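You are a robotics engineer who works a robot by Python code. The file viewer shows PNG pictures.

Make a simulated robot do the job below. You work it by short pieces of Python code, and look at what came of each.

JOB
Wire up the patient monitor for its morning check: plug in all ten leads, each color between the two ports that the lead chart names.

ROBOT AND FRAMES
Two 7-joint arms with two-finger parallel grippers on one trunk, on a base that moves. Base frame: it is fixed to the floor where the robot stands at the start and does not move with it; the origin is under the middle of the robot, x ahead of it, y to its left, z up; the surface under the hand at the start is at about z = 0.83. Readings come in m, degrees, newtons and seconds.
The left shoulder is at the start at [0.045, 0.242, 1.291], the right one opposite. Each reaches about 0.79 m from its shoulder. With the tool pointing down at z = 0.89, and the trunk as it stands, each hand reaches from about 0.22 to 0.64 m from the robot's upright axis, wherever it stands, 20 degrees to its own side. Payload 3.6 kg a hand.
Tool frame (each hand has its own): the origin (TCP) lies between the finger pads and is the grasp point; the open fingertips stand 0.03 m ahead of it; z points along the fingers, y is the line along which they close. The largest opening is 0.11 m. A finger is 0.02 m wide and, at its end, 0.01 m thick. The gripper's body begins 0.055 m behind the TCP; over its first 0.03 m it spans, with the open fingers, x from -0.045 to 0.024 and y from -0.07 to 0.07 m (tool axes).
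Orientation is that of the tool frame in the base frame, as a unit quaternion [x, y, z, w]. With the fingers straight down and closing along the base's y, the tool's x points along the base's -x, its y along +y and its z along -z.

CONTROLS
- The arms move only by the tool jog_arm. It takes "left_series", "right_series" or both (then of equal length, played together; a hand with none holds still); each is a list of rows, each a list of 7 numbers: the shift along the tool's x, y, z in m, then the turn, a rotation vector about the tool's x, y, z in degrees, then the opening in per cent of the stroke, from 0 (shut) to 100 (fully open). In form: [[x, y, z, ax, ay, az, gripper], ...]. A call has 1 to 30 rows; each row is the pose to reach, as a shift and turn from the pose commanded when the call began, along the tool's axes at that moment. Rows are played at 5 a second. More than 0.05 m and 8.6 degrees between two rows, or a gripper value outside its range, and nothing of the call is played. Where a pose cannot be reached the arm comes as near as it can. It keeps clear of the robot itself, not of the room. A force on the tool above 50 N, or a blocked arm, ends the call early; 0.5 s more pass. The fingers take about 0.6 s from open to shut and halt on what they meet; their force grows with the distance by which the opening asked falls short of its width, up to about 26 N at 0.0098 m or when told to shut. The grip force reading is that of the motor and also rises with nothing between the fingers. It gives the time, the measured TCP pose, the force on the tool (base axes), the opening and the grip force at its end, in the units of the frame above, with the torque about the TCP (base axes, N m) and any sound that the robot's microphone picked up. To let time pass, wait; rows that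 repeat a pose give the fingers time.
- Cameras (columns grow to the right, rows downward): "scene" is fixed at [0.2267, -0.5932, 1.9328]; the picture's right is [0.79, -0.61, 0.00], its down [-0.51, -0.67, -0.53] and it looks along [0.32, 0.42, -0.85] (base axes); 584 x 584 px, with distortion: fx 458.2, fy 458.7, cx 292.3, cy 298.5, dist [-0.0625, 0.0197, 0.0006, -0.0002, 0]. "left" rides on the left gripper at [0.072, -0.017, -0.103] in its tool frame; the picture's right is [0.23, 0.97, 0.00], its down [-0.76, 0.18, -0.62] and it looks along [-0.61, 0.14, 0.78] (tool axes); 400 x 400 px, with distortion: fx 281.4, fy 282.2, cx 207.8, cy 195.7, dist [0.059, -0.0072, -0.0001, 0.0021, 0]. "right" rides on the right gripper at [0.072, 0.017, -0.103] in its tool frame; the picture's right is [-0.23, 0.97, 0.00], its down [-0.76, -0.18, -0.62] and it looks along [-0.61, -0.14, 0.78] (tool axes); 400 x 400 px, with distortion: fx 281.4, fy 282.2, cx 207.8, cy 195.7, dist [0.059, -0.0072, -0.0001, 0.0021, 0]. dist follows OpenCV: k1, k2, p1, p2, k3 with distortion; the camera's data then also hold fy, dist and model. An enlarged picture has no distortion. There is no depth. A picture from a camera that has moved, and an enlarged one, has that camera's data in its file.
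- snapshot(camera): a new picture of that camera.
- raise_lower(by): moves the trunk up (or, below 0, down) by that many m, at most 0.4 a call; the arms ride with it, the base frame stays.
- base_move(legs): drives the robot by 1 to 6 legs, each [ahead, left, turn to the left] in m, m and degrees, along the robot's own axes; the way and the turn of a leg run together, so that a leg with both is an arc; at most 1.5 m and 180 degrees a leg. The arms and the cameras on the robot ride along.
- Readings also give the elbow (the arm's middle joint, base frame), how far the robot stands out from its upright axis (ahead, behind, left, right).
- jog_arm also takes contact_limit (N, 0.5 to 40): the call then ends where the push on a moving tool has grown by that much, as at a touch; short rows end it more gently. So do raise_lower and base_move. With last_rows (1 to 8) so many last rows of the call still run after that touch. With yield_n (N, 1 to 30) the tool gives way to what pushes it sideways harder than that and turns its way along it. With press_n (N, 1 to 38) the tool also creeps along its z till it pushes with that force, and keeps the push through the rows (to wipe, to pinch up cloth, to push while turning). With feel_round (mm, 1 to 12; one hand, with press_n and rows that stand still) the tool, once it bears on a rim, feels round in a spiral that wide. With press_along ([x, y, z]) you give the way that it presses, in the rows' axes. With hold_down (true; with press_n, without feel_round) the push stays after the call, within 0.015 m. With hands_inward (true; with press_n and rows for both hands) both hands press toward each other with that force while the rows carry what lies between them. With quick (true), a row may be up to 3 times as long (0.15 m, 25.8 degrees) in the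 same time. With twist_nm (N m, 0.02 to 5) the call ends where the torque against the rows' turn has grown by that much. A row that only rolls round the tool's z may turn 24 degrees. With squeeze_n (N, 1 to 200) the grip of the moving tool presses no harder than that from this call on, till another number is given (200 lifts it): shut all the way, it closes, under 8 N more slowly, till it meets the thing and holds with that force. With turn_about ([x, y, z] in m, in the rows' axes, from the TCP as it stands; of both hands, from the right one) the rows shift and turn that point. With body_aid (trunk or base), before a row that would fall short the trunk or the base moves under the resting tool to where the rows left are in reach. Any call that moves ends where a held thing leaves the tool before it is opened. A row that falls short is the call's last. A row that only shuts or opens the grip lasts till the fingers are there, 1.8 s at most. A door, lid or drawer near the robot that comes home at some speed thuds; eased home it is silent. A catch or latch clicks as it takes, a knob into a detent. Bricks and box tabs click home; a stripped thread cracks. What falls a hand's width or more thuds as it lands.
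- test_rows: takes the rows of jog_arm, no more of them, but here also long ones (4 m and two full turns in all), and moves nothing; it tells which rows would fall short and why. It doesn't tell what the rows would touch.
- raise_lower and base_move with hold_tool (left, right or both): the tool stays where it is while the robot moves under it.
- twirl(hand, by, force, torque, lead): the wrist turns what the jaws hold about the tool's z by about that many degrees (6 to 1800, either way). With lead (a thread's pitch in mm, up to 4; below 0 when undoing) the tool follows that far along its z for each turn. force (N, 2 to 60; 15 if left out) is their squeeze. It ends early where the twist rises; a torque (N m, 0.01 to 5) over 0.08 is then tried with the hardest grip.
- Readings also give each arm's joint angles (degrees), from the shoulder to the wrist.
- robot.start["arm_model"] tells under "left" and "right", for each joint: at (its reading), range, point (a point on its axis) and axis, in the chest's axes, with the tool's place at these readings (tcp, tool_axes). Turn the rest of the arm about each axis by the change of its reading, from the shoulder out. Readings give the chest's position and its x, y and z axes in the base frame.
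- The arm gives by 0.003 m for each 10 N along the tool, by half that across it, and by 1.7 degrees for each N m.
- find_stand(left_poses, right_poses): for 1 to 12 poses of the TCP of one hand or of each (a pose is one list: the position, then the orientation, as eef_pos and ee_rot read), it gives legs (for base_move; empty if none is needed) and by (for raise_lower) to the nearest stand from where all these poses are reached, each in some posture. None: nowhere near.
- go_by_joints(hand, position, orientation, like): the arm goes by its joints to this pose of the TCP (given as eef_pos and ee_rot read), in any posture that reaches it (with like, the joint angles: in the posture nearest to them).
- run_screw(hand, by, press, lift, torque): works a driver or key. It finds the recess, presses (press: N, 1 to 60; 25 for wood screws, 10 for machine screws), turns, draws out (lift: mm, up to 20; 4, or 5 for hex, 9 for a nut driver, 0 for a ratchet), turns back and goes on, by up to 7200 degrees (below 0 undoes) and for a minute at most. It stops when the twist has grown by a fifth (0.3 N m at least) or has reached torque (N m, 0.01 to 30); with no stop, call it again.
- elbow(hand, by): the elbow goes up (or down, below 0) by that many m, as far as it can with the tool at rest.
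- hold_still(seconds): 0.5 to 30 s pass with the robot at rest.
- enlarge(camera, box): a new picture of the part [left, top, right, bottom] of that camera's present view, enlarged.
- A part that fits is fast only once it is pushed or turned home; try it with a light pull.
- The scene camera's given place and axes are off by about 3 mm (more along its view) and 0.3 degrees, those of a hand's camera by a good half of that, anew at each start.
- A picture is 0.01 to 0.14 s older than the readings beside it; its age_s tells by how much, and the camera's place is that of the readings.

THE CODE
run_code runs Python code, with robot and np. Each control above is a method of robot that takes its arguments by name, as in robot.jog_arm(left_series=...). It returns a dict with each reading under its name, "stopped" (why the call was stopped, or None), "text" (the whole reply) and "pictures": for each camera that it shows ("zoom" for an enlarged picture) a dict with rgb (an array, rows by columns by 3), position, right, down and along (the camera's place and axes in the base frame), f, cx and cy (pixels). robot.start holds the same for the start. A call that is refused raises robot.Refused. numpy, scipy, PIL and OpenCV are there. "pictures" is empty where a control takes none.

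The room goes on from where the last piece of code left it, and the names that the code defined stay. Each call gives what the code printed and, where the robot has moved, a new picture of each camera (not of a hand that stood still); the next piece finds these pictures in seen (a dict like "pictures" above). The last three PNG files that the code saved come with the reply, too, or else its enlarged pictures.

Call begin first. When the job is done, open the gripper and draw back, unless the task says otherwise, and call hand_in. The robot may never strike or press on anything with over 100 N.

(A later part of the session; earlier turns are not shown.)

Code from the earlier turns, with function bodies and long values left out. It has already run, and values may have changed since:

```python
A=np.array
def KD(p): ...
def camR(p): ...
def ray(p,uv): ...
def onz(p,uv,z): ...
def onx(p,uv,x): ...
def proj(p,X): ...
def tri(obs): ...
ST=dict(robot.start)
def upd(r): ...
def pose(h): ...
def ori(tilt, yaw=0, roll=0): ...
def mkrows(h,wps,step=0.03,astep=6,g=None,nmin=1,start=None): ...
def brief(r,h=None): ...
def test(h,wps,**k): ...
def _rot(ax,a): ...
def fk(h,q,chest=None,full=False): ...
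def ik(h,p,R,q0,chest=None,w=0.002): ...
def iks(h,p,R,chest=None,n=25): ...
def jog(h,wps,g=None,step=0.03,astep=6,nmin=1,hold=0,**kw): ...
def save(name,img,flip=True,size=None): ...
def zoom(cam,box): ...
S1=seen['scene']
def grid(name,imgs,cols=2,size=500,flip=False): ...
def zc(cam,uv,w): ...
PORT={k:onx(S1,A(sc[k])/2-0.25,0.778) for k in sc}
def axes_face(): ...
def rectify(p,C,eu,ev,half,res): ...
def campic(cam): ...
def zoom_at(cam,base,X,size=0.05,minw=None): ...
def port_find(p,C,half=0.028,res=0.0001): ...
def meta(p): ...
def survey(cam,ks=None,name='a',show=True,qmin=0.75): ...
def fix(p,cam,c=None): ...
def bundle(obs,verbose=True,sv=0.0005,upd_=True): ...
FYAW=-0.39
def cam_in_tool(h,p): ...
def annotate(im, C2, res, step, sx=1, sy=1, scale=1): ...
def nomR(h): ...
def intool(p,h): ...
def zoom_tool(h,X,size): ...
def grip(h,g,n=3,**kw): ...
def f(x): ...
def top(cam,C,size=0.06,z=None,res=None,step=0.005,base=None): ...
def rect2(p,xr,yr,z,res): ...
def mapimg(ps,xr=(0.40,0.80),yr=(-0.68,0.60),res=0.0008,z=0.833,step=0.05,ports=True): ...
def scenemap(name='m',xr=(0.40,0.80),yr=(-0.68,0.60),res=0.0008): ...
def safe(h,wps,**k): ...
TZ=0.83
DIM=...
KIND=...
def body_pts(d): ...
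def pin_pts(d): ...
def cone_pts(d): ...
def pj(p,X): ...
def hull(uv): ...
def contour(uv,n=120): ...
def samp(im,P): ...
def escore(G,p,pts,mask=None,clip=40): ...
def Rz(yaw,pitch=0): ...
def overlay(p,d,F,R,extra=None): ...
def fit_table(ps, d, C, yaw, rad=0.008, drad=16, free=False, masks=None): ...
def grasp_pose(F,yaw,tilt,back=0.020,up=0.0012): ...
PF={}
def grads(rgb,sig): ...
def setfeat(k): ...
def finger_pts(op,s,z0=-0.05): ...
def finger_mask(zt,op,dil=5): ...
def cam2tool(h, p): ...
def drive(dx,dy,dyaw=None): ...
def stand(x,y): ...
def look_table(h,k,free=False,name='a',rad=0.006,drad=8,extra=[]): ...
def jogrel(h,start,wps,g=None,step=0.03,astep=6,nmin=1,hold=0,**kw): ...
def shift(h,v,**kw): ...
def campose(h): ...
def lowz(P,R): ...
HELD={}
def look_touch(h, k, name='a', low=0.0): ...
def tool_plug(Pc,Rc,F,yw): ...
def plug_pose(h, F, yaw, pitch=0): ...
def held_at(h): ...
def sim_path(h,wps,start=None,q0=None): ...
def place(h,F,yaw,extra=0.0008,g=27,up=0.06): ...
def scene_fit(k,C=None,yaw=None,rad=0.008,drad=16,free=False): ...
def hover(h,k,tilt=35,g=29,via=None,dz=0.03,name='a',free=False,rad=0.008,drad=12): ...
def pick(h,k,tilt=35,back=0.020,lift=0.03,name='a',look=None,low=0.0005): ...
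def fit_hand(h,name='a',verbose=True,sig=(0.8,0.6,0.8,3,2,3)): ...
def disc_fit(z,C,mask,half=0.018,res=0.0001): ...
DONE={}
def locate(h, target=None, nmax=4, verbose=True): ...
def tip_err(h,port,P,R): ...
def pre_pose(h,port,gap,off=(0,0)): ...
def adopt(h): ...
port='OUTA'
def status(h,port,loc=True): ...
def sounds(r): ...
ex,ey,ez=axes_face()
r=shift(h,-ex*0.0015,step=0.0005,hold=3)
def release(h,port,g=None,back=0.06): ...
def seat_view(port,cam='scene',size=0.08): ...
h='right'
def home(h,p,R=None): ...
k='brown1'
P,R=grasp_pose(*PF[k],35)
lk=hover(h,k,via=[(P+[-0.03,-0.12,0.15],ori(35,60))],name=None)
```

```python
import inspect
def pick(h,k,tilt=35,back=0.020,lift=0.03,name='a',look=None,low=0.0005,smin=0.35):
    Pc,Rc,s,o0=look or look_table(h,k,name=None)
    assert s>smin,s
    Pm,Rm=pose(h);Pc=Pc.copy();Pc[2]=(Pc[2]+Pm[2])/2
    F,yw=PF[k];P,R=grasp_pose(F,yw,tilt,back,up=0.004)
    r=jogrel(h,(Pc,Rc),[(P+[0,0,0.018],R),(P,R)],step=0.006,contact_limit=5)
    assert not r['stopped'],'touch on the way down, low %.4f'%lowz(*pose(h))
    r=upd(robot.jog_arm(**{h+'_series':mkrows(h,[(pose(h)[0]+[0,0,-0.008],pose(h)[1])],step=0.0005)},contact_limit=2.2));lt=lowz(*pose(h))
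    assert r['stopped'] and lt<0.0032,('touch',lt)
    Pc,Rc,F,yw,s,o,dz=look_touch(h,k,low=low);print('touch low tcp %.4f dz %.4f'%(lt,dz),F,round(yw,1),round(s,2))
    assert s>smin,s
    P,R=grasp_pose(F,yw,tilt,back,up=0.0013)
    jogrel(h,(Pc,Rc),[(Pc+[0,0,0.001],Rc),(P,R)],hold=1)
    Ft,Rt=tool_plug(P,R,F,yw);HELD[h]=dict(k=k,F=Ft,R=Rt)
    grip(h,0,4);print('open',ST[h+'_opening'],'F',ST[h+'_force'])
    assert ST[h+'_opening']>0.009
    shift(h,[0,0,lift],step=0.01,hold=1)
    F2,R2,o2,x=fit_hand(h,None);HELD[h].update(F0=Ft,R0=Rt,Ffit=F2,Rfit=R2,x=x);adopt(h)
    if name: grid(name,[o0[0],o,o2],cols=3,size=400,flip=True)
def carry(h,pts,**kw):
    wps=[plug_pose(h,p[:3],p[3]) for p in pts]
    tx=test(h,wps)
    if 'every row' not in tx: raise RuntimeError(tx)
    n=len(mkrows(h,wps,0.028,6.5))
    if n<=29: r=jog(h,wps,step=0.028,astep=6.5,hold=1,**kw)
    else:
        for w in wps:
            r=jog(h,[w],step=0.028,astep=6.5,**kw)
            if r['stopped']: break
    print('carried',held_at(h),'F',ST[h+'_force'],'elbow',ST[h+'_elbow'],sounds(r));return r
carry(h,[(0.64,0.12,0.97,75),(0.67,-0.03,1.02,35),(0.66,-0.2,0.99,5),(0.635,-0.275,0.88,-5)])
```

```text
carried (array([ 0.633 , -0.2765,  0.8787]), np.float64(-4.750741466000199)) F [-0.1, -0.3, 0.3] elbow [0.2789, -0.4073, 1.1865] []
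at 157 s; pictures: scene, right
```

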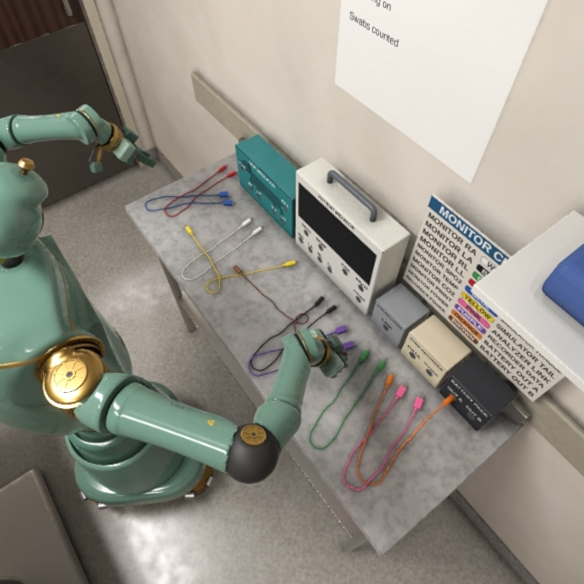

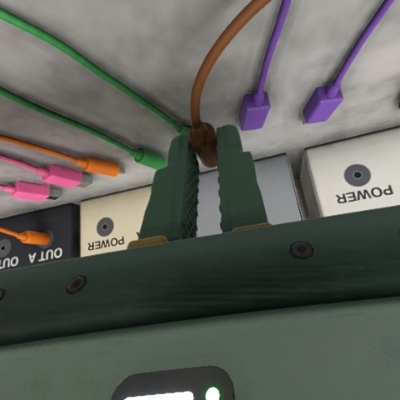

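```python
place(h,(0.635,-0.28),-20,g=24,up=0.08)
safe(h,[((0.50,-0.42,1.08),ori(30,0))],hold=1)
scenemap(yr=(-0.45,0.3),res=0.0005)
```

```text
at 166 s; pictures: scene, right, m.png
```

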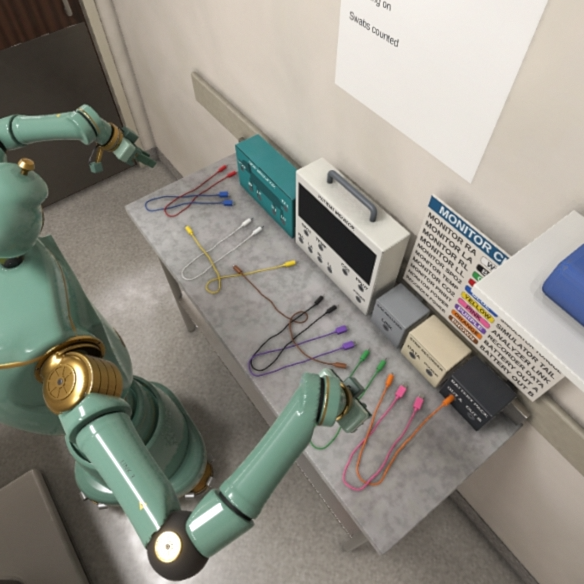

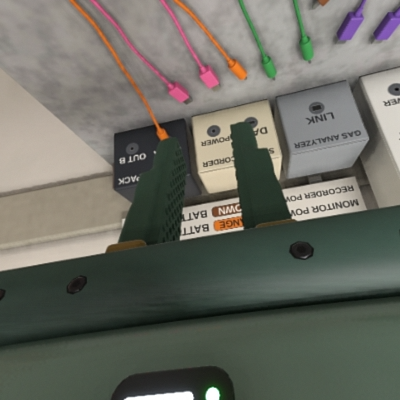

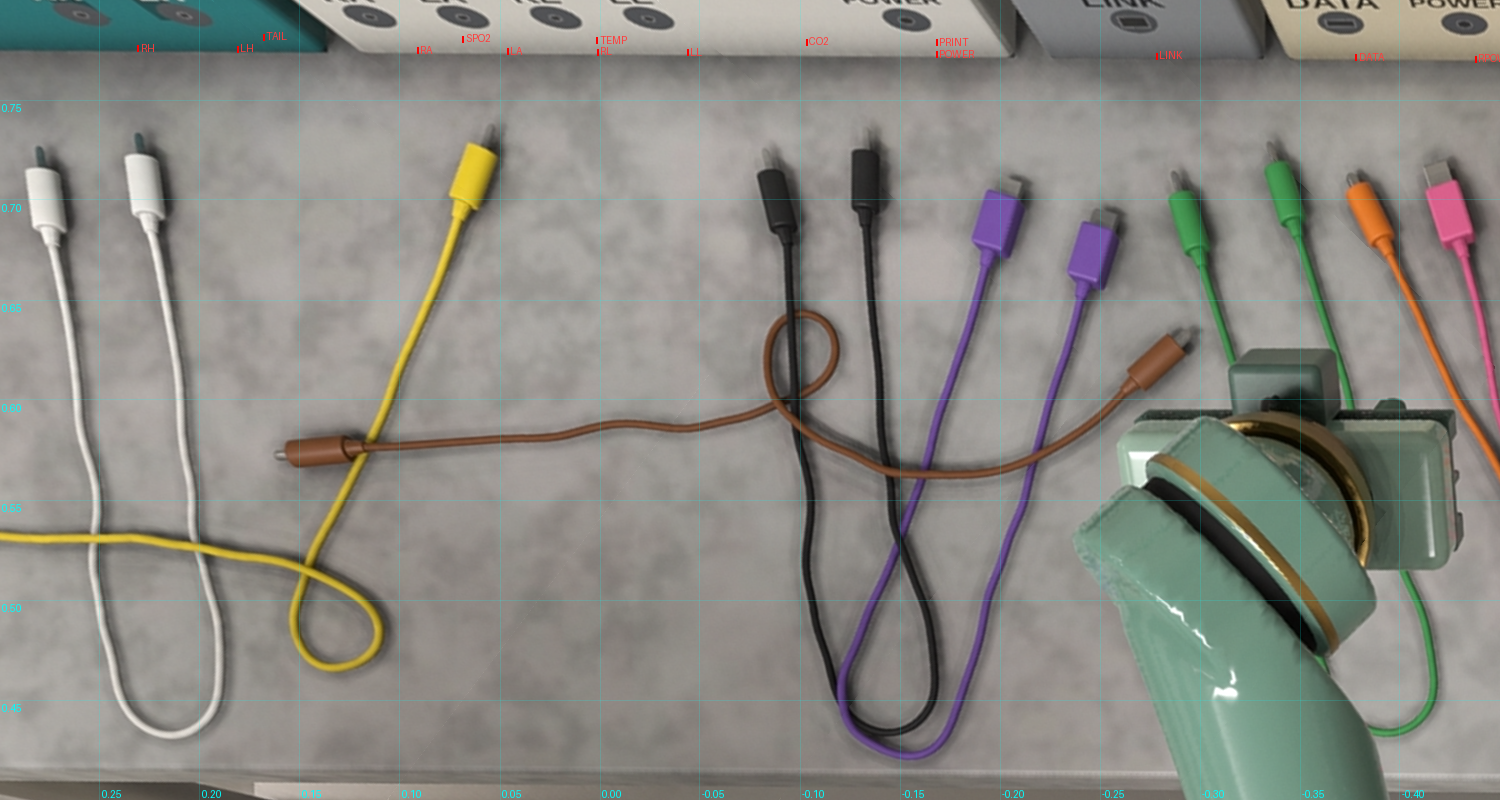

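```python
scene_fit('brown1',C=(0.618,-0.279),yaw=-45)
k='brown2';scene_fit(k,C=(0.573,0.145),yaw=95);P,R=grasp_pose(*PF[k],35)
lk=hover(h,k,via=[(P+[-0.03,-0.2,0.17],ori(35,50))],name=None)
pick(h,k,look=lk)
carry(h,[(0.58,0.245,0.88,92)])
scenemap(yr=(-0.45,0.3),res=0.0005)
```

```text
scene brown1 [ 0.627  -0.2896  0.8368] -48.1 0.65
scene brown2 [0.5719 0.1506 0.8368] 95.8 0.63
brown2 F [0.5726 0.1517 0.8368] yaw 95.7 score 0.51 moved [0.7 1.1 0. ] cam-tcp [-0.   0.7 -0.1] [-0.17  0.04  0.11]
Traceback (most recent call last):
  File "code41", line 5, in <module>
    pick(h,k,look=lk)
    ~~~~^^^^^^^^^^^^^
  File "code39", line 11, in pick
    assert r['stopped'] and lt<0.0032,('touch',lt)
           ^^^^^^^^^^^^^^^^^^^^^^^^^^
AssertionError: ('touch', np.float64(0.0039895624382778605))
at 173 s; pictures: scene, right, 457_zoom.png, 458_zoom.png, 462_zoom.png
```

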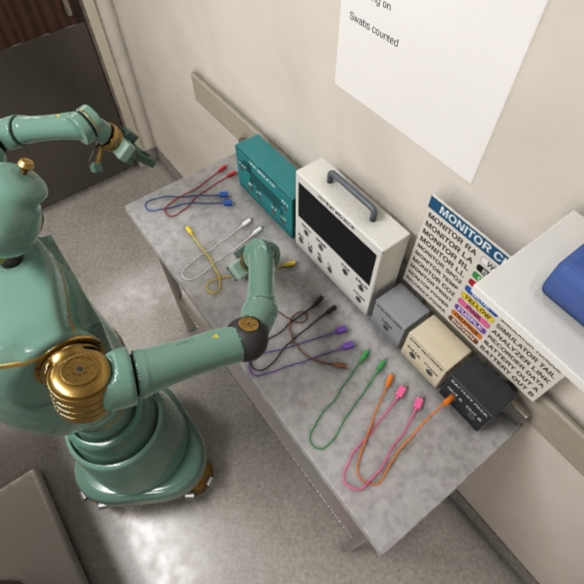

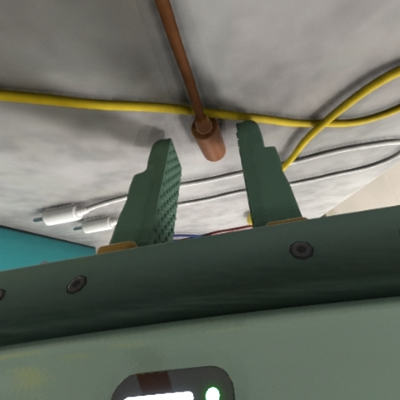

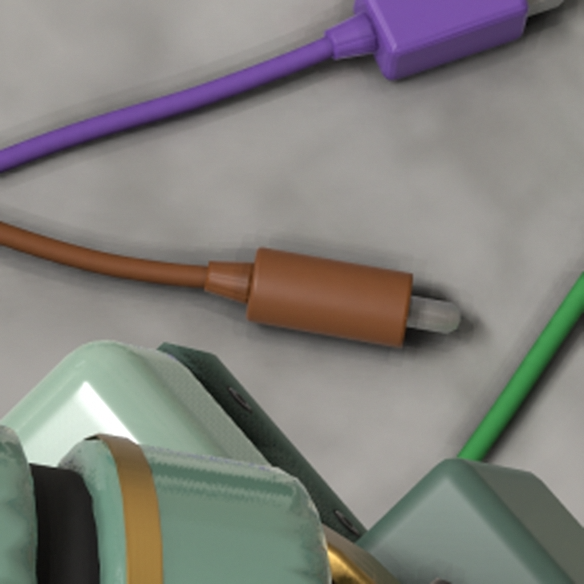

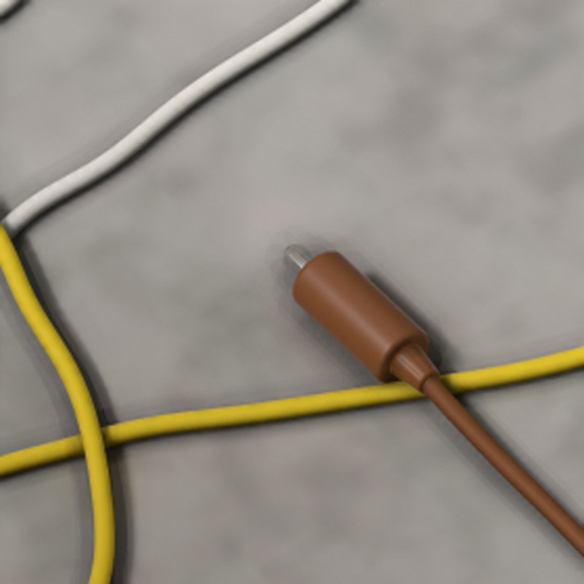

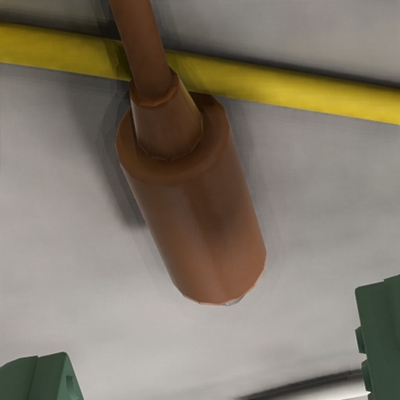

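```python
shift(h,[0,0.004,0.028],step=0.01,hold=1)
lk=look_table(h,k,name=None)
pick(h,k,look=lk,back=0.011)
carry(h,[(0.58,0.24,0.88,92)])
scenemap(yr=(-0.45,0.3),res=0.0005)
```

```text
brown2 F [0.5733 0.1499 0.8368] yaw 96.6 score 0.51 moved [ 0.7 -1.8  0. ] cam-tcp [ 0.  -0.5 -1.7] [-0.11  0.06  0.04]
touch low tcp 0.0010 dz 0.0015 [0.5722 0.1526 0.8368] 96.3 0.52
open 0.0121 F [0.1, -0.1, 0.6]
in hand brown2 dx,dy,dz,pitch,yaw,roll [-0.01 -0.19 -0.48  1.23  0.3  -0.  ] score 0.4 open 0.0121
carried (array([0.5795, 0.2403, 0.8804]), np.float64(92.18076641297405)) F [-1.0, -0.1, -0.1] elbow [0.4119, -0.115, 1.1211] []
at 183 s; pictures: scene, right, a.png, m.png
```

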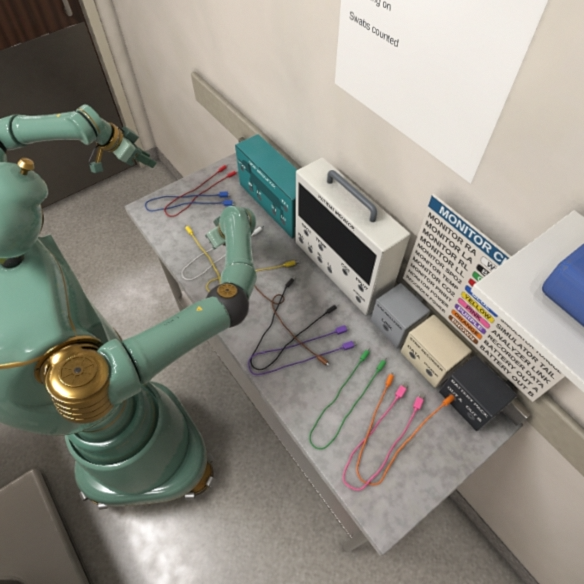

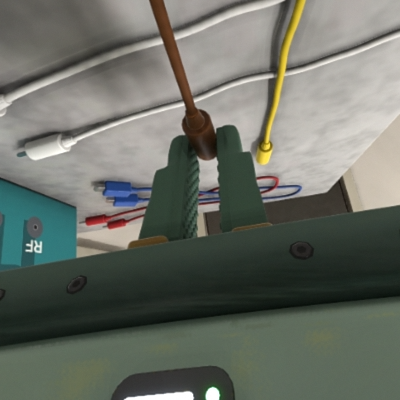

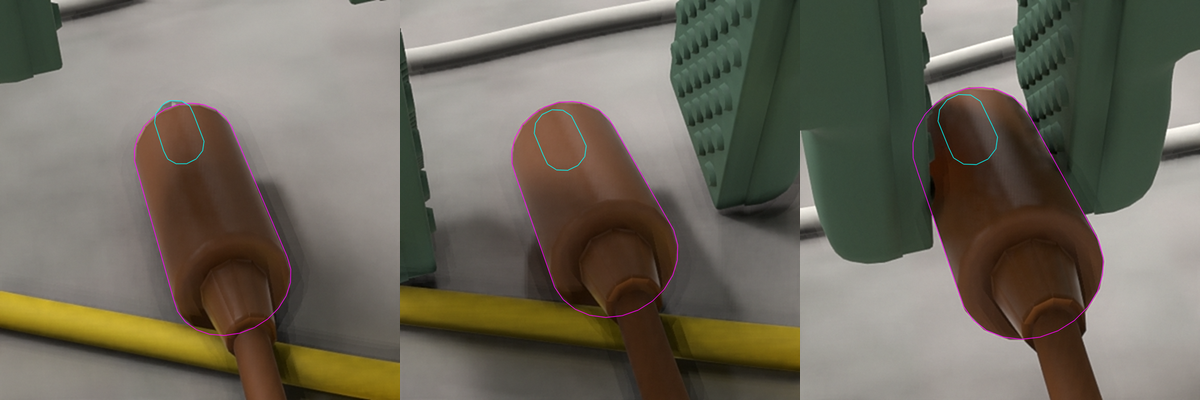

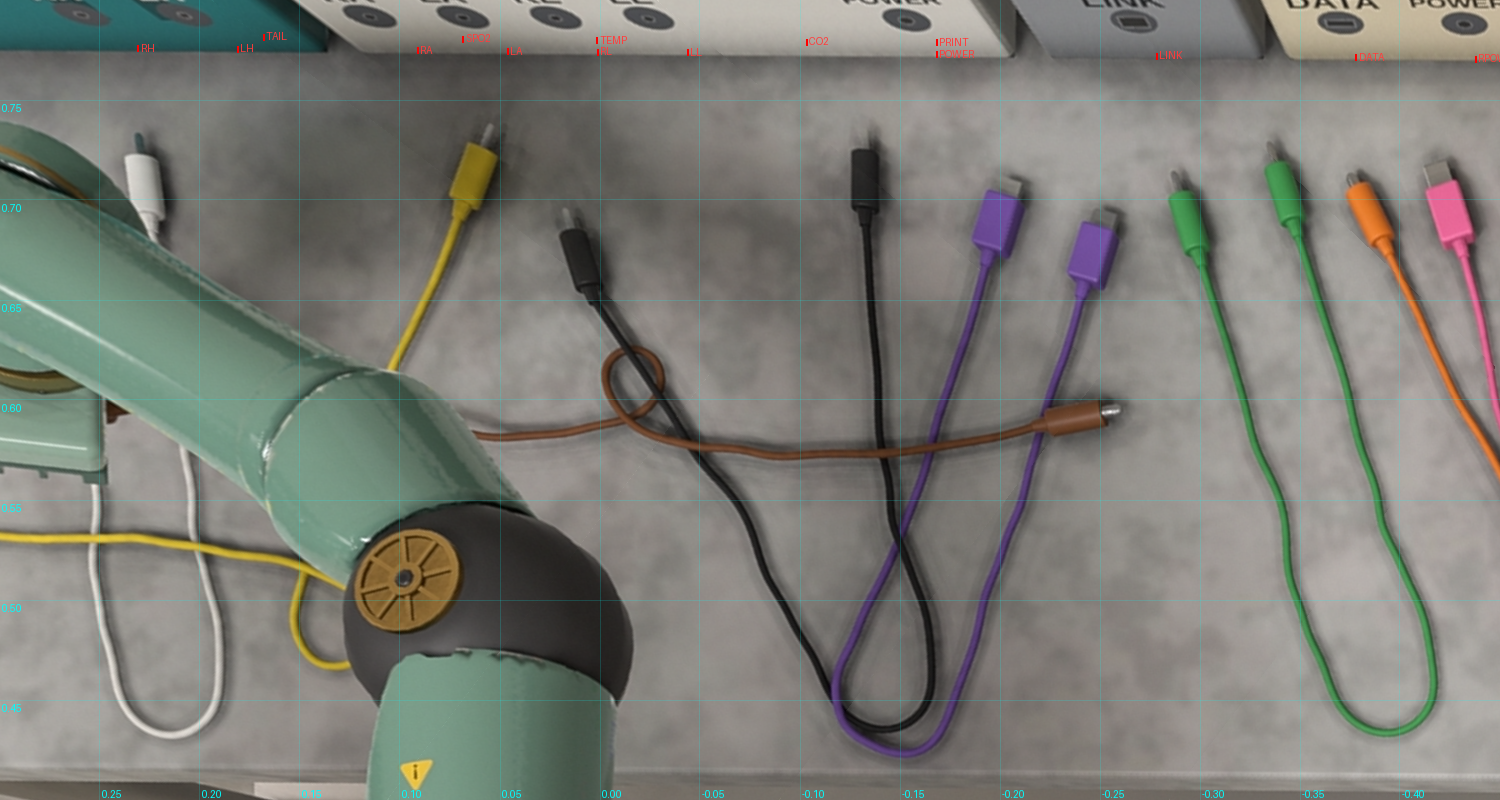

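```python
z=zoom_at('scene',S1,(0.61,-0.02,0.835),0.11);save('a',z['rgb'],flip=False,size=900)
```

```text
at 183 s; pictures: a.png
```

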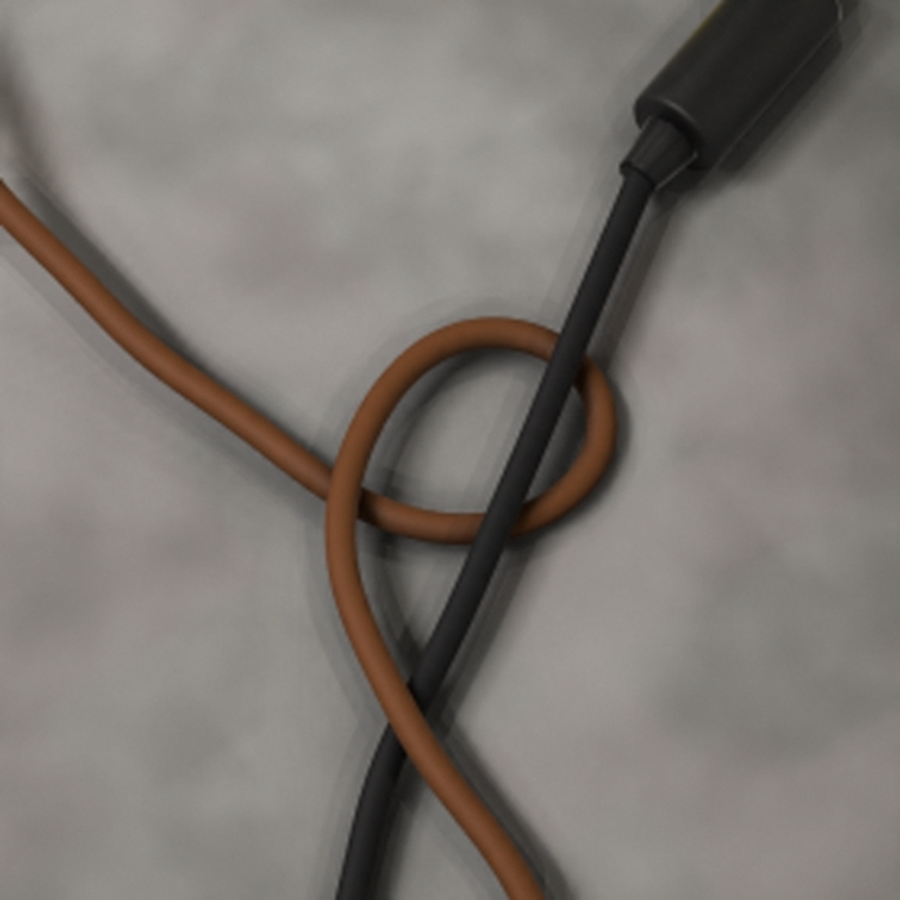

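```python
carry(h,[(0.59,0.17,1.0,80),(0.60,0.06,1.10,45)])
z=zoom_at('scene',S1,(0.60,-0.05,0.88),0.35);save('a',z['rgb'],flip=False,size=900)
```

```text
carried (array([0.599 , 0.058 , 1.0992]), np.float64(44.712210304066396)) F [-0.1, -0.5, 0.7] elbow [0.3665, -0.2831, 1.3124] []
at 186 s; pictures: scene, right, a.png
```

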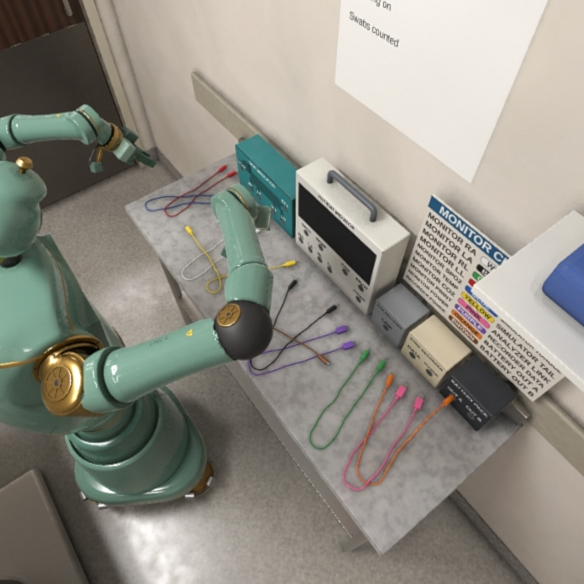

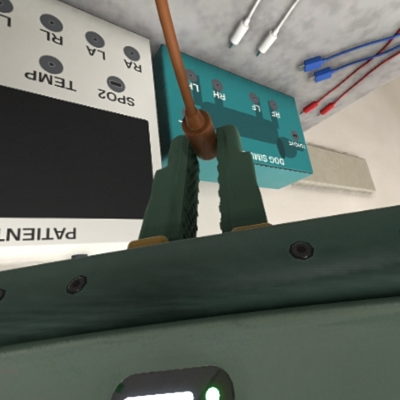

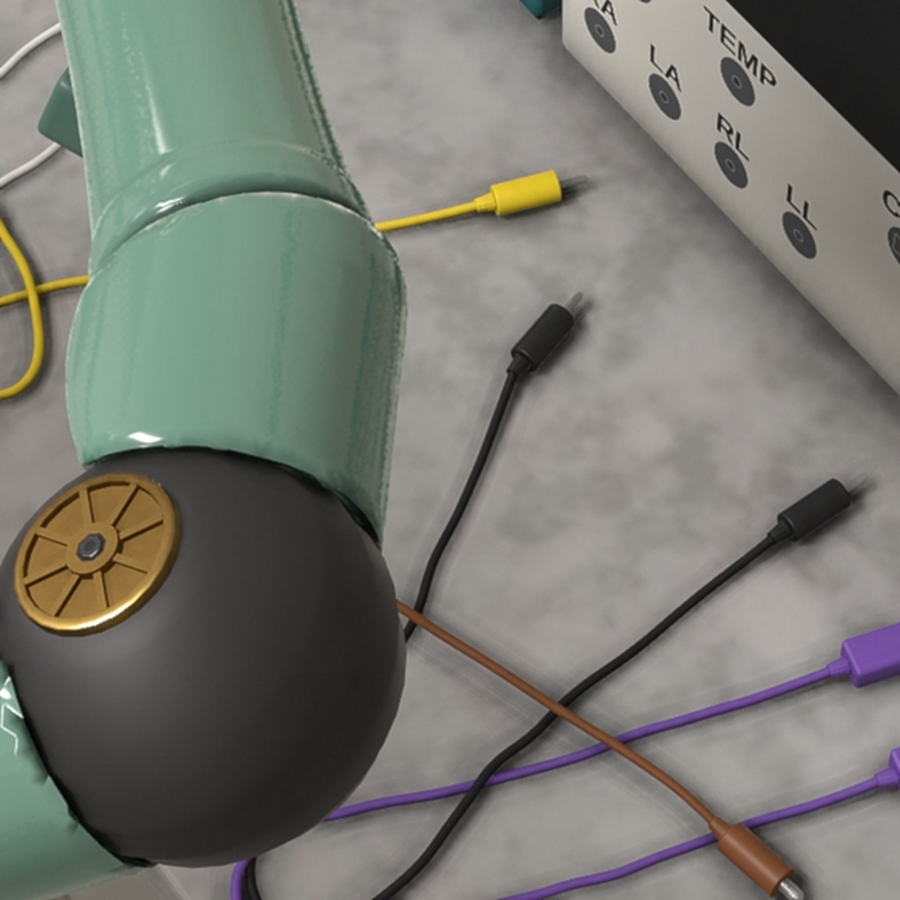

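```python
carry(h,[(0.57,-0.14,1.16,10)])
stand(0.04,-0.15)
carry(h,[(0.57,-0.41,1.03,-5)])
stand(0.04,-0.35)
print(held_at(h))
carry(h,[(0.63,-0.62,0.93,-15),(0.655,-0.628,0.87,-20)])
```

```text
carried (array([ 0.572 , -0.1376,  1.1601]), np.float64(10.128817531479653)) F [-0.7, 0.0, -0.5] elbow [0.2545, -0.3812, 1.3379] []
base [0.0405, -0.1448, -0.3] None [0.538, 0.299, 0.617, 0.552]
carried (array([ 0.5726, -0.409 ,  1.0304]), np.float64(-5.151900789936565)) F [0.2, 0.4, -0.2] elbow [0.2891, -0.6299, 1.2867] []
base [0.0455, -0.3525, 0.0] None [0.537, 0.3, 0.618, 0.556]
(array([ 0.5722, -0.6112,  1.0321]), np.float64(-4.6790413280103405))
carried (array([ 0.6551, -0.6282,  0.8702]), np.float64(-20.153232709994736)) F [-0.3, -0.2, -0.7] elbow [0.3714, -0.7721, 1.1977] []
at 197 s; pictures: scene, right, left
```

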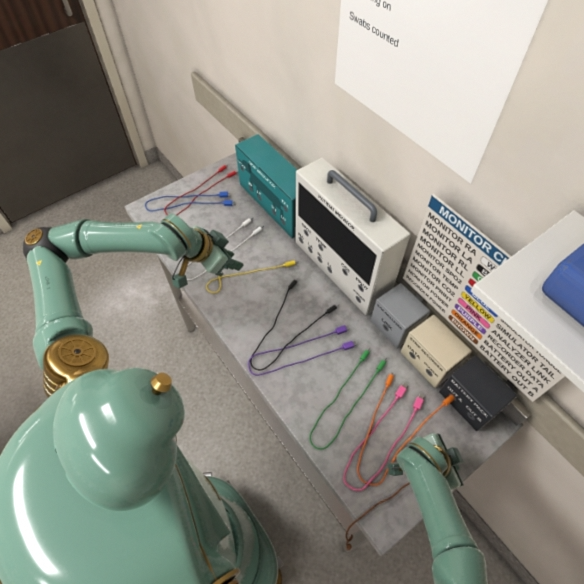

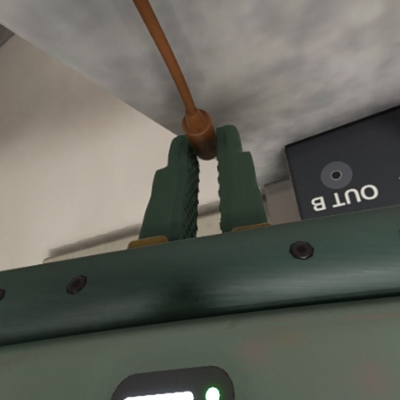

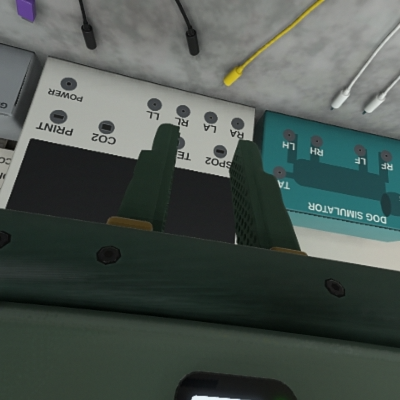

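```python
z=zc('scene',(365,515),110);save('a',z['rgb'],flip=False,size=900)
Sf=fix(S1,'scene')
for uv in[(348,528),(348,546)]: print(onx(Sf,uv,0.408))
print(onz(Sf,(473,286),1.37),onx(Sf,(576,211),0.92))
```

```text
[ 0.408  -0.5814  0.6625]
[ 0.408  -0.616   0.4447]
[ 0.6668 -0.4541  1.37  ] [ 0.92   -0.4608  1.3757]
at 201 s; pictures: a.png
```

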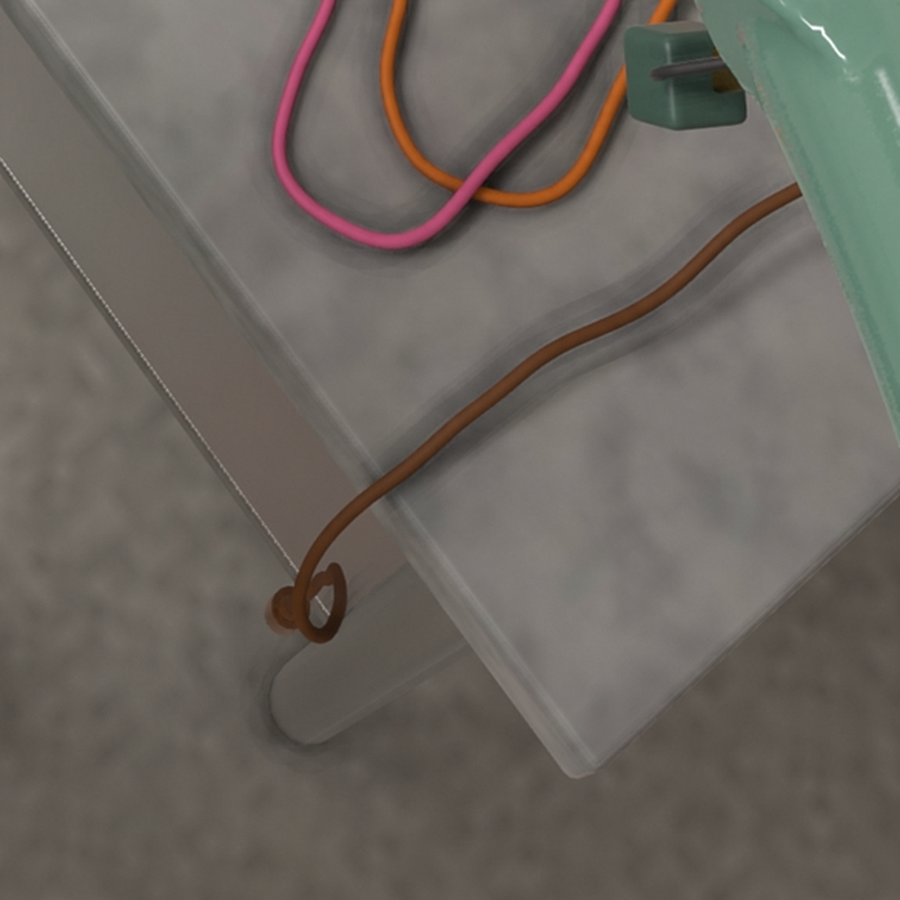

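```python
def carry(h,pts,step=0.028,**kw):
    wps=[plug_pose(h,p[:3],p[3],p[4] if len(p)>4 else 0) for p in pts]
    tx=test(h,wps)
    if 'every row' not in tx: raise RuntimeError(tx)
    n=len(mkrows(h,wps,step,6.5))
    if n<=29: r=jog(h,wps,step=step,astep=6.5,hold=1,**kw)
    else:
        for w in wps:
            r=jog(h,[w],step=step,astep=6.5,**kw)
            if r['stopped']: break
    print('carried',held_at(h),'F',ST[h+'_force'],'elbow',ST[h+'_elbow'],sounds(r));return r
safe('left',[((0.50,-0.12,1.0),ori(52,-85))],g=100,hold=1)
carry(h,[(0.56,-0.61,1.0,-5,10),(0.47,-0.60,1.15,0,25)],step=0.015)
carry(h,[(0.47,-0.60,1.43,0,35)],step=0.015)
r=upd(robot.hold_still(seconds=3))
save('a',campic('left')['rgb'],size=900)
```

```text
Traceback (most recent call last):
  File "code47", line 14, in <module>
    carry(h,[(0.56,-0.61,1.0,-5,10),(0.47,-0.60,1.15,0,25)],step=0.015)
    ~~~~~^^^^^^^^^^^^^^^^^^^^^^^^^^^^^^^^^^^^^^^^^^^^^^^^^^^^^^^^^^^^^^
  File "code47", line 5, in carry
    if 'every row' not in tx: raise RuntimeError(tx)
                              ^^^^^^^^^^^^^^^^^^^^^^
RuntimeError: right hand would fall short: row 5, 6 (row 5: joint 4 at its end (1 is at the shoulder); short by 0.053 m and 5.0 degrees; the last pose is in reach with the trunk moved by -0.15 m; with body_aid the robot looks for a place from which the rows are in reach)
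at 208 s; pictures: scene, left
```

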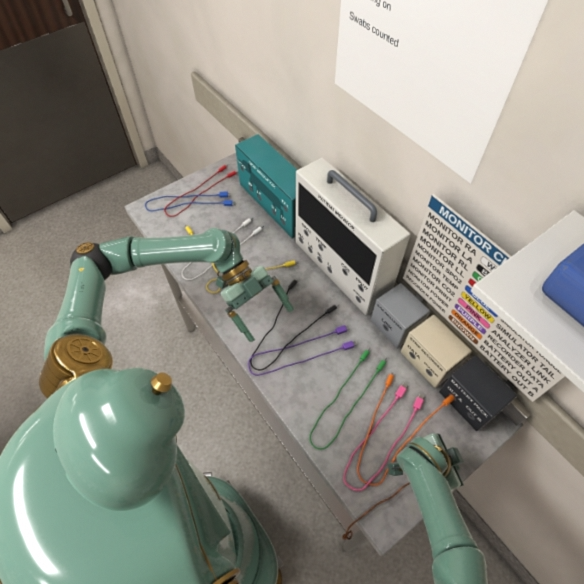

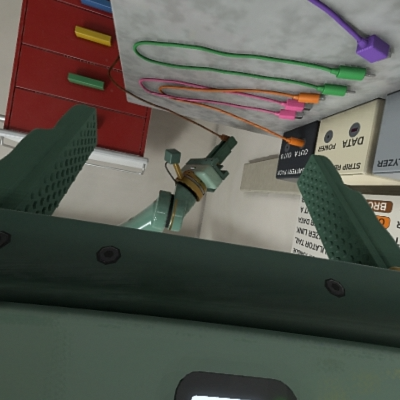

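```python
for pts in ([(0.58,-0.61,1.0,-5,0),(0.53,-0.61,1.15,0,0),(0.52,-0.61,1.43,0,15)],[(0.58,-0.61,1.0,-5,0),(0.54,-0.61,1.2,0,5),(0.53,-0.61,1.43,0,30)]):
    wps=[plug_pose(h,p[:3],p[3],p[4]) for p in pts];print(test(h,wps));sim_path(h,wps)
```

```text
every row is in reach
[ 0.5603 -0.6082  1.0241] [  83.   58.  -75.  123.   83. -100.  100.] 0.0 elbow [ 0.3  -0.84  1.15]
[ 0.5102 -0.6099  1.1741] [ 116.   62.  -81.  127.  115. -109.   99.] 0.0 elbow [ 0.27 -0.86  1.25]
[ 0.4947 -0.6099  1.4481] [ 146.   47.  -76.   96.  136. -129.   95.] 0.0 elbow [ 0.27 -0.8   1.37]
every row is in reach
[ 0.5603 -0.6082  1.0241] [  83.   58.  -75.  123.   83. -100.  100.] 0.0 elbow [ 0.3  -0.84  1.15]
[ 0.5182 -0.6099  1.2223] [ 120.   61.  -79.  124.  117. -111.   99.] 0.0 elbow [ 0.28 -0.85  1.27]
[ 0.5008 -0.6099  1.441 ] [ 136.   52.  -66.  110.  117. -121.   95.] 0.0 elbow [ 0.27 -0.82  1.33]
at 208 s; pictures: scene
```

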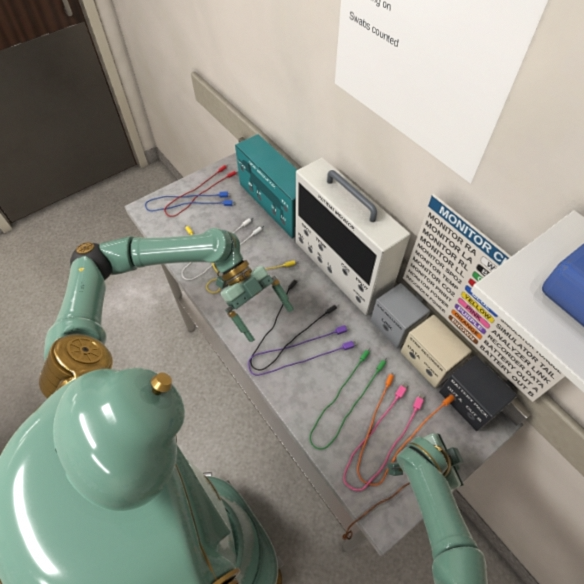

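```python
carry(h,[(0.58,-0.60,1.0,-5,0),(0.525,-0.60,1.15,0,0)],step=0.02)
carry(h,[(0.515,-0.60,1.28,0,8)],step=0.012)
save('a',campic('left')['rgb'],size=800)
carry(h,[(0.515,-0.60,1.42,0,15)],step=0.008,contact_limit=4)
r=upd(robot.hold_still(seconds=2))
save('b',campic('left')['rgb'],size=800)
```

```text
carried (array([ 0.5258, -0.6002,  1.1499]), np.float64(0.03453920297212151)) F [-0.1, -0.7, -0.8] elbow [0.2471, -0.8468, 1.3207] []
carried (array([ 0.5131, -0.598 ,  1.2792]), np.float64(0.17124926835304097)) F [-0.9, -0.8, -0.2] elbow [0.2284, -0.8381, 1.347] []
carried (array([ 0.5131, -0.5997,  1.4195]), np.float64(-0.2130596678869208)) F [0.0, -0.3, -1.1] elbow [0.2441, -0.805, 1.3822] []
at 225 s; pictures: scene, right, a.png, b.png
```

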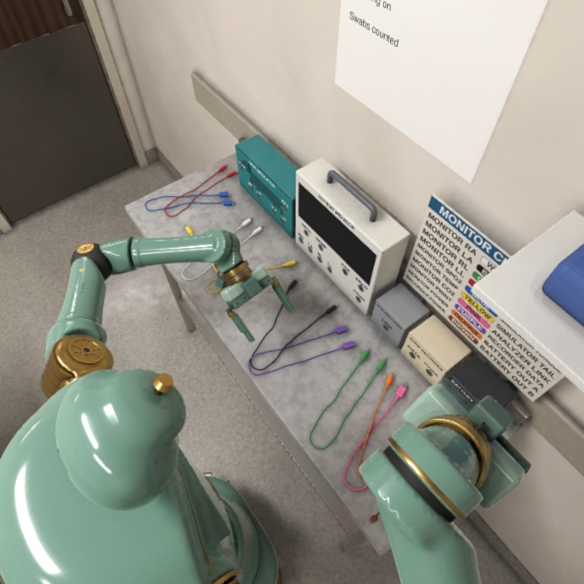

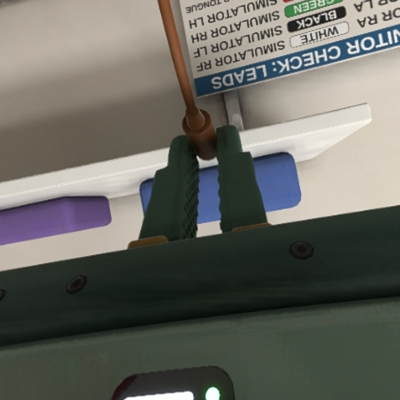

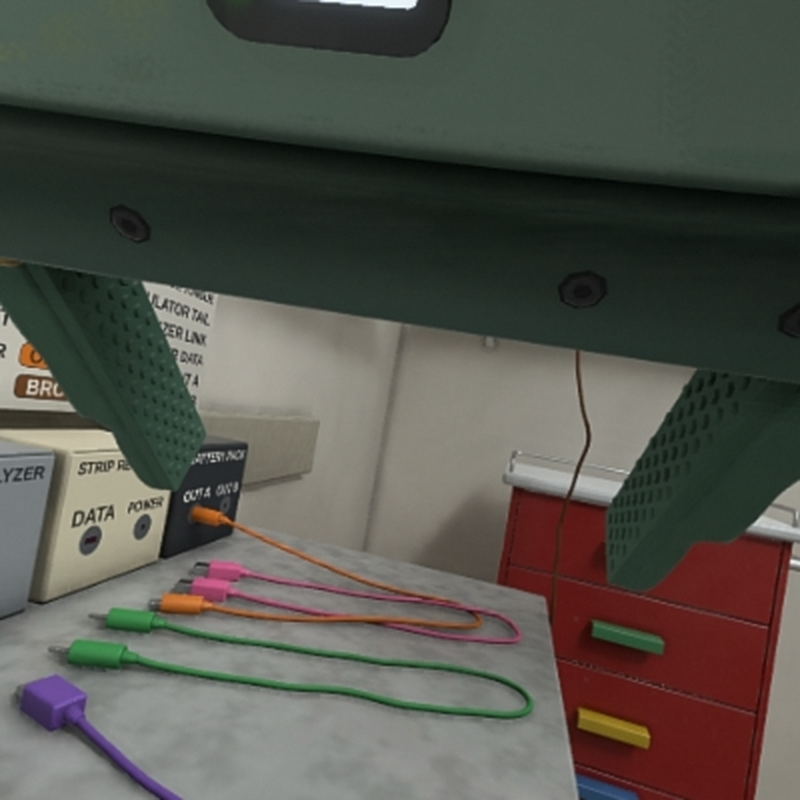

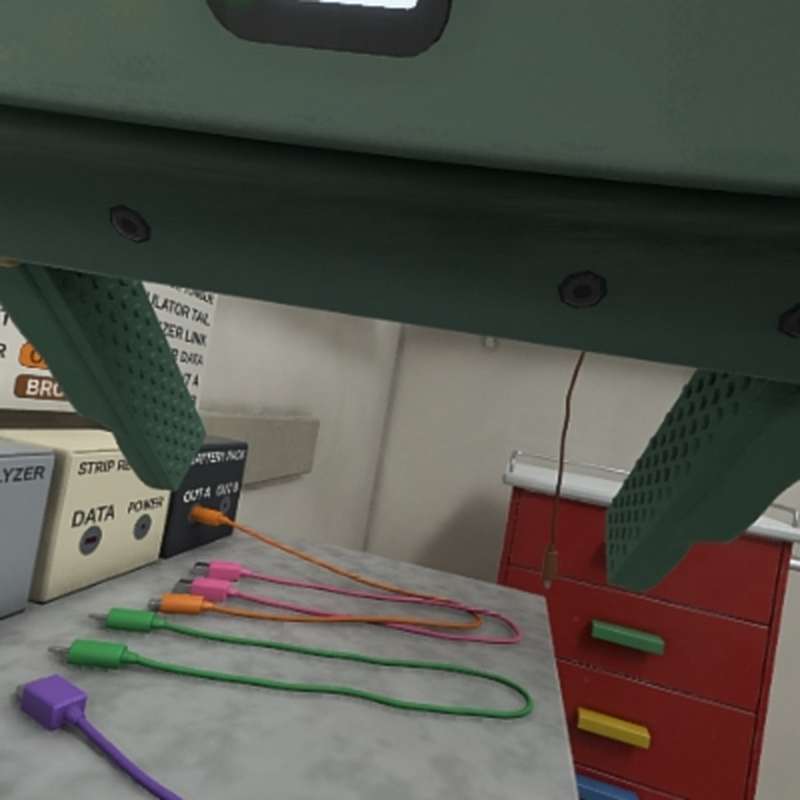

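```python
carry(h,[(0.56,-0.625,1.43,-12,15),(0.605,-0.655,1.425,-28,15)],step=0.006)
r=upd(robot.hold_still(seconds=4))
b=campic('left');save('a',b['rgb'],size=800)
```

```text
carried (array([ 0.6065, -0.6554,  1.4253]), np.float64(-27.604003302482923)) F [0.5, -0.7, -0.9] elbow [0.2813, -0.7452, 1.4016] []
at 234 s; pictures: scene, right, a.png
```

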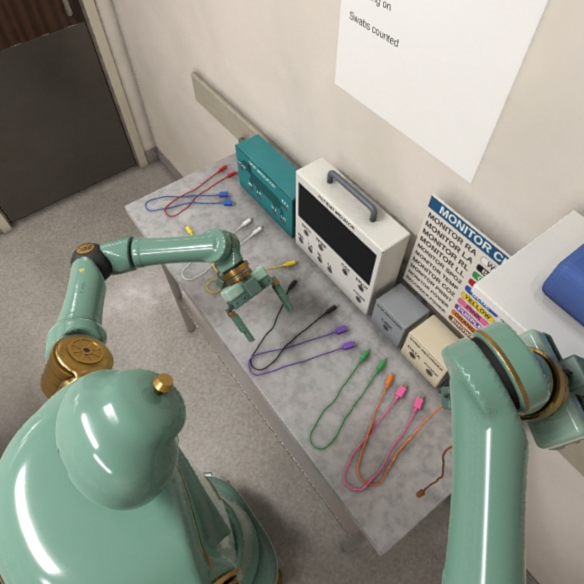

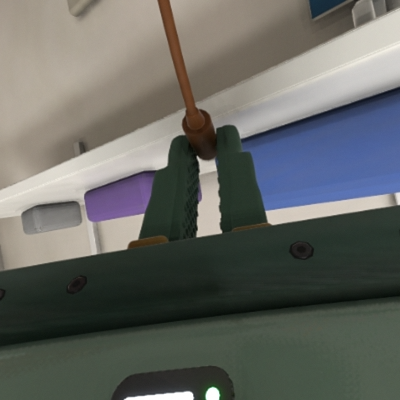

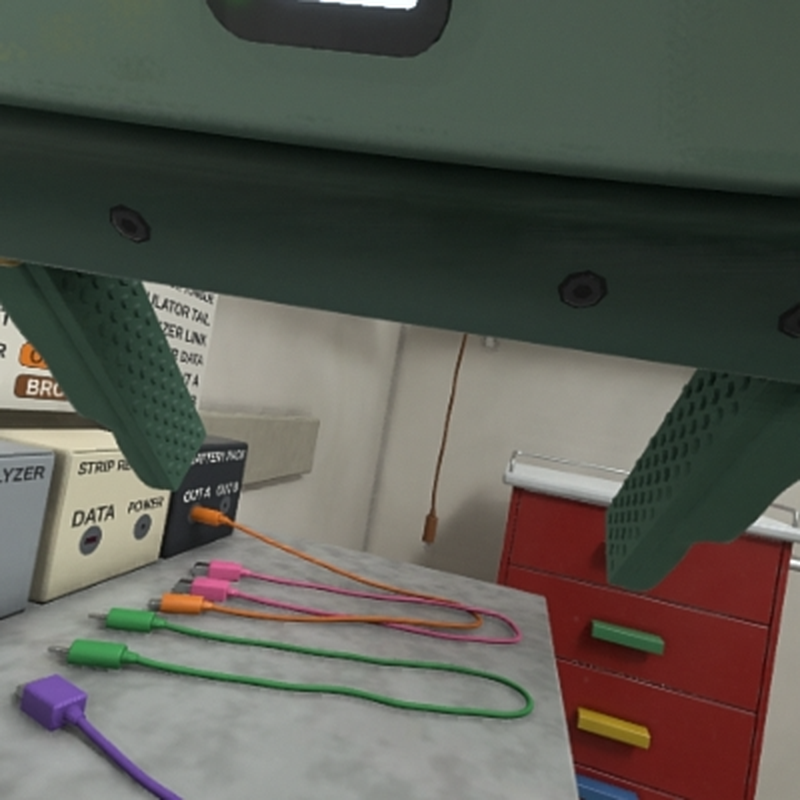

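```python
X,e=tri([(fix(b,'left'),(399-428/2,399-548/2)),(Sf,(419,494))]);print(X,e)
dz=X[2]-TZ
carry(h,[(0.605,-0.655,1.425-dz+0.002,-28,15)],step=0.008)
carry(h,[(0.56,-0.61,1.425-dz-0.012,-22,15),(0.535,-0.575,1.425-dz-0.06,-15,10)],step=0.008)
save('a',campic('left')['rgb'],size=800)
```

```text
[ 0.5439 -0.6266  0.862 ] [0.0038 0.0038]
carried (array([ 0.6041, -0.6562,  1.3961]), np.float64(-27.97430172894848)) F [-0.4, 0.2, -0.4] elbow [0.2845, -0.758, 1.3947] []
carried (array([ 0.5359, -0.5753,  1.333 ]), np.float64(-15.366961455804796)) F [0.3, 0.0, 0.6] elbow [0.2623, -0.7782, 1.3915] []
at 240 s; pictures: scene, right, a.png
```

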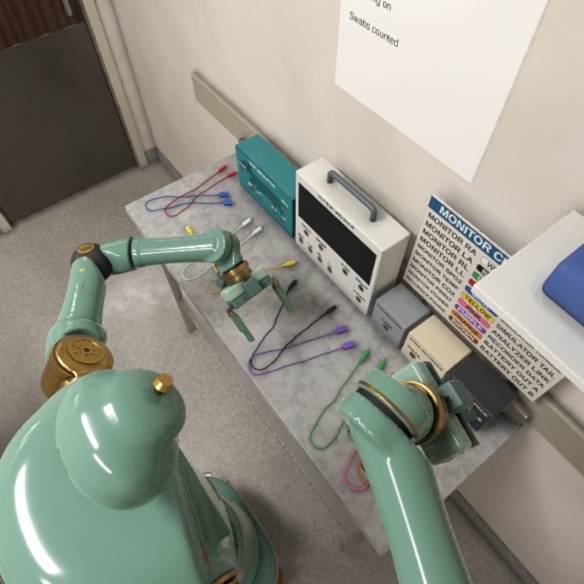

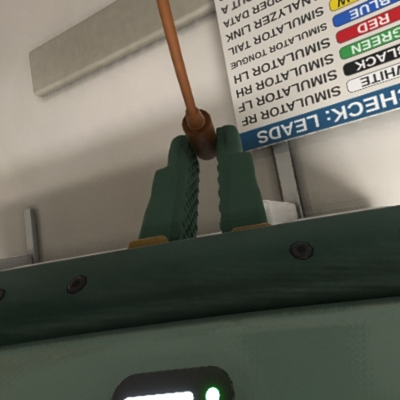

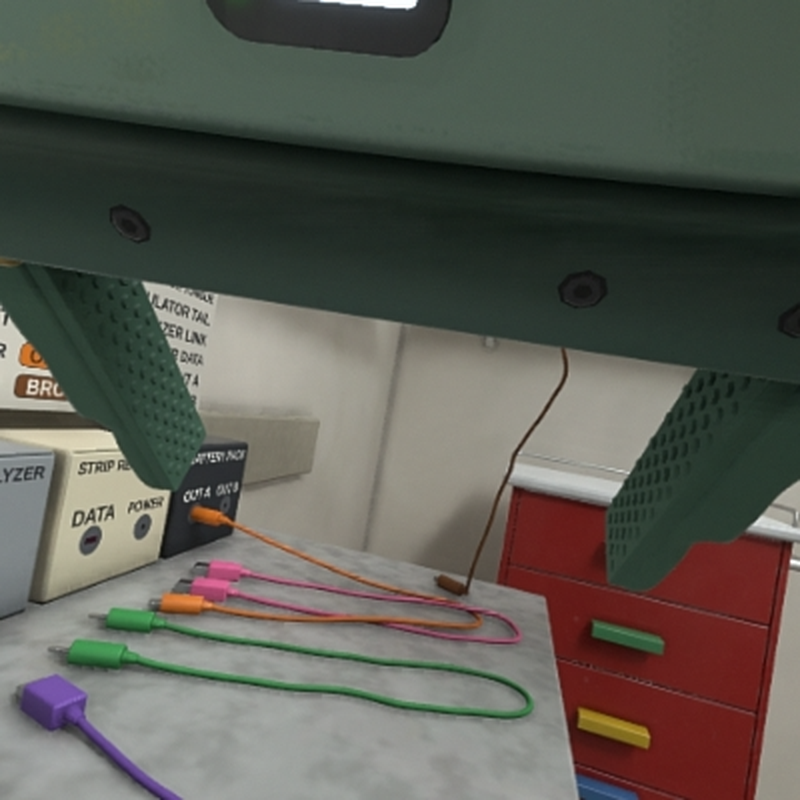

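```python
carry(h,[(0.56,-0.47,1.23,0,5),(0.62,-0.46,1.12,0,0)],step=0.012)
carry(h,[(0.67,-0.53,0.98,-15,0),(0.695,-0.59,0.87,-20,0)],step=0.012)
save('a',campic('left')['rgb'],size=800)
```

```text
carried (array([ 0.6211, -0.4581,  1.1207]), np.float64(0.06884905048085206)) F [0.2, -0.9, -0.4] elbow [0.378, -0.7279, 1.2887] []
carried (array([ 0.6923, -0.5923,  0.87  ]), np.float64(-19.95310386955729)) F [-0.3, 0.4, 0.1] elbow [0.3829, -0.7458, 1.1497] []
at 251 s; pictures: scene, right, a.png
```

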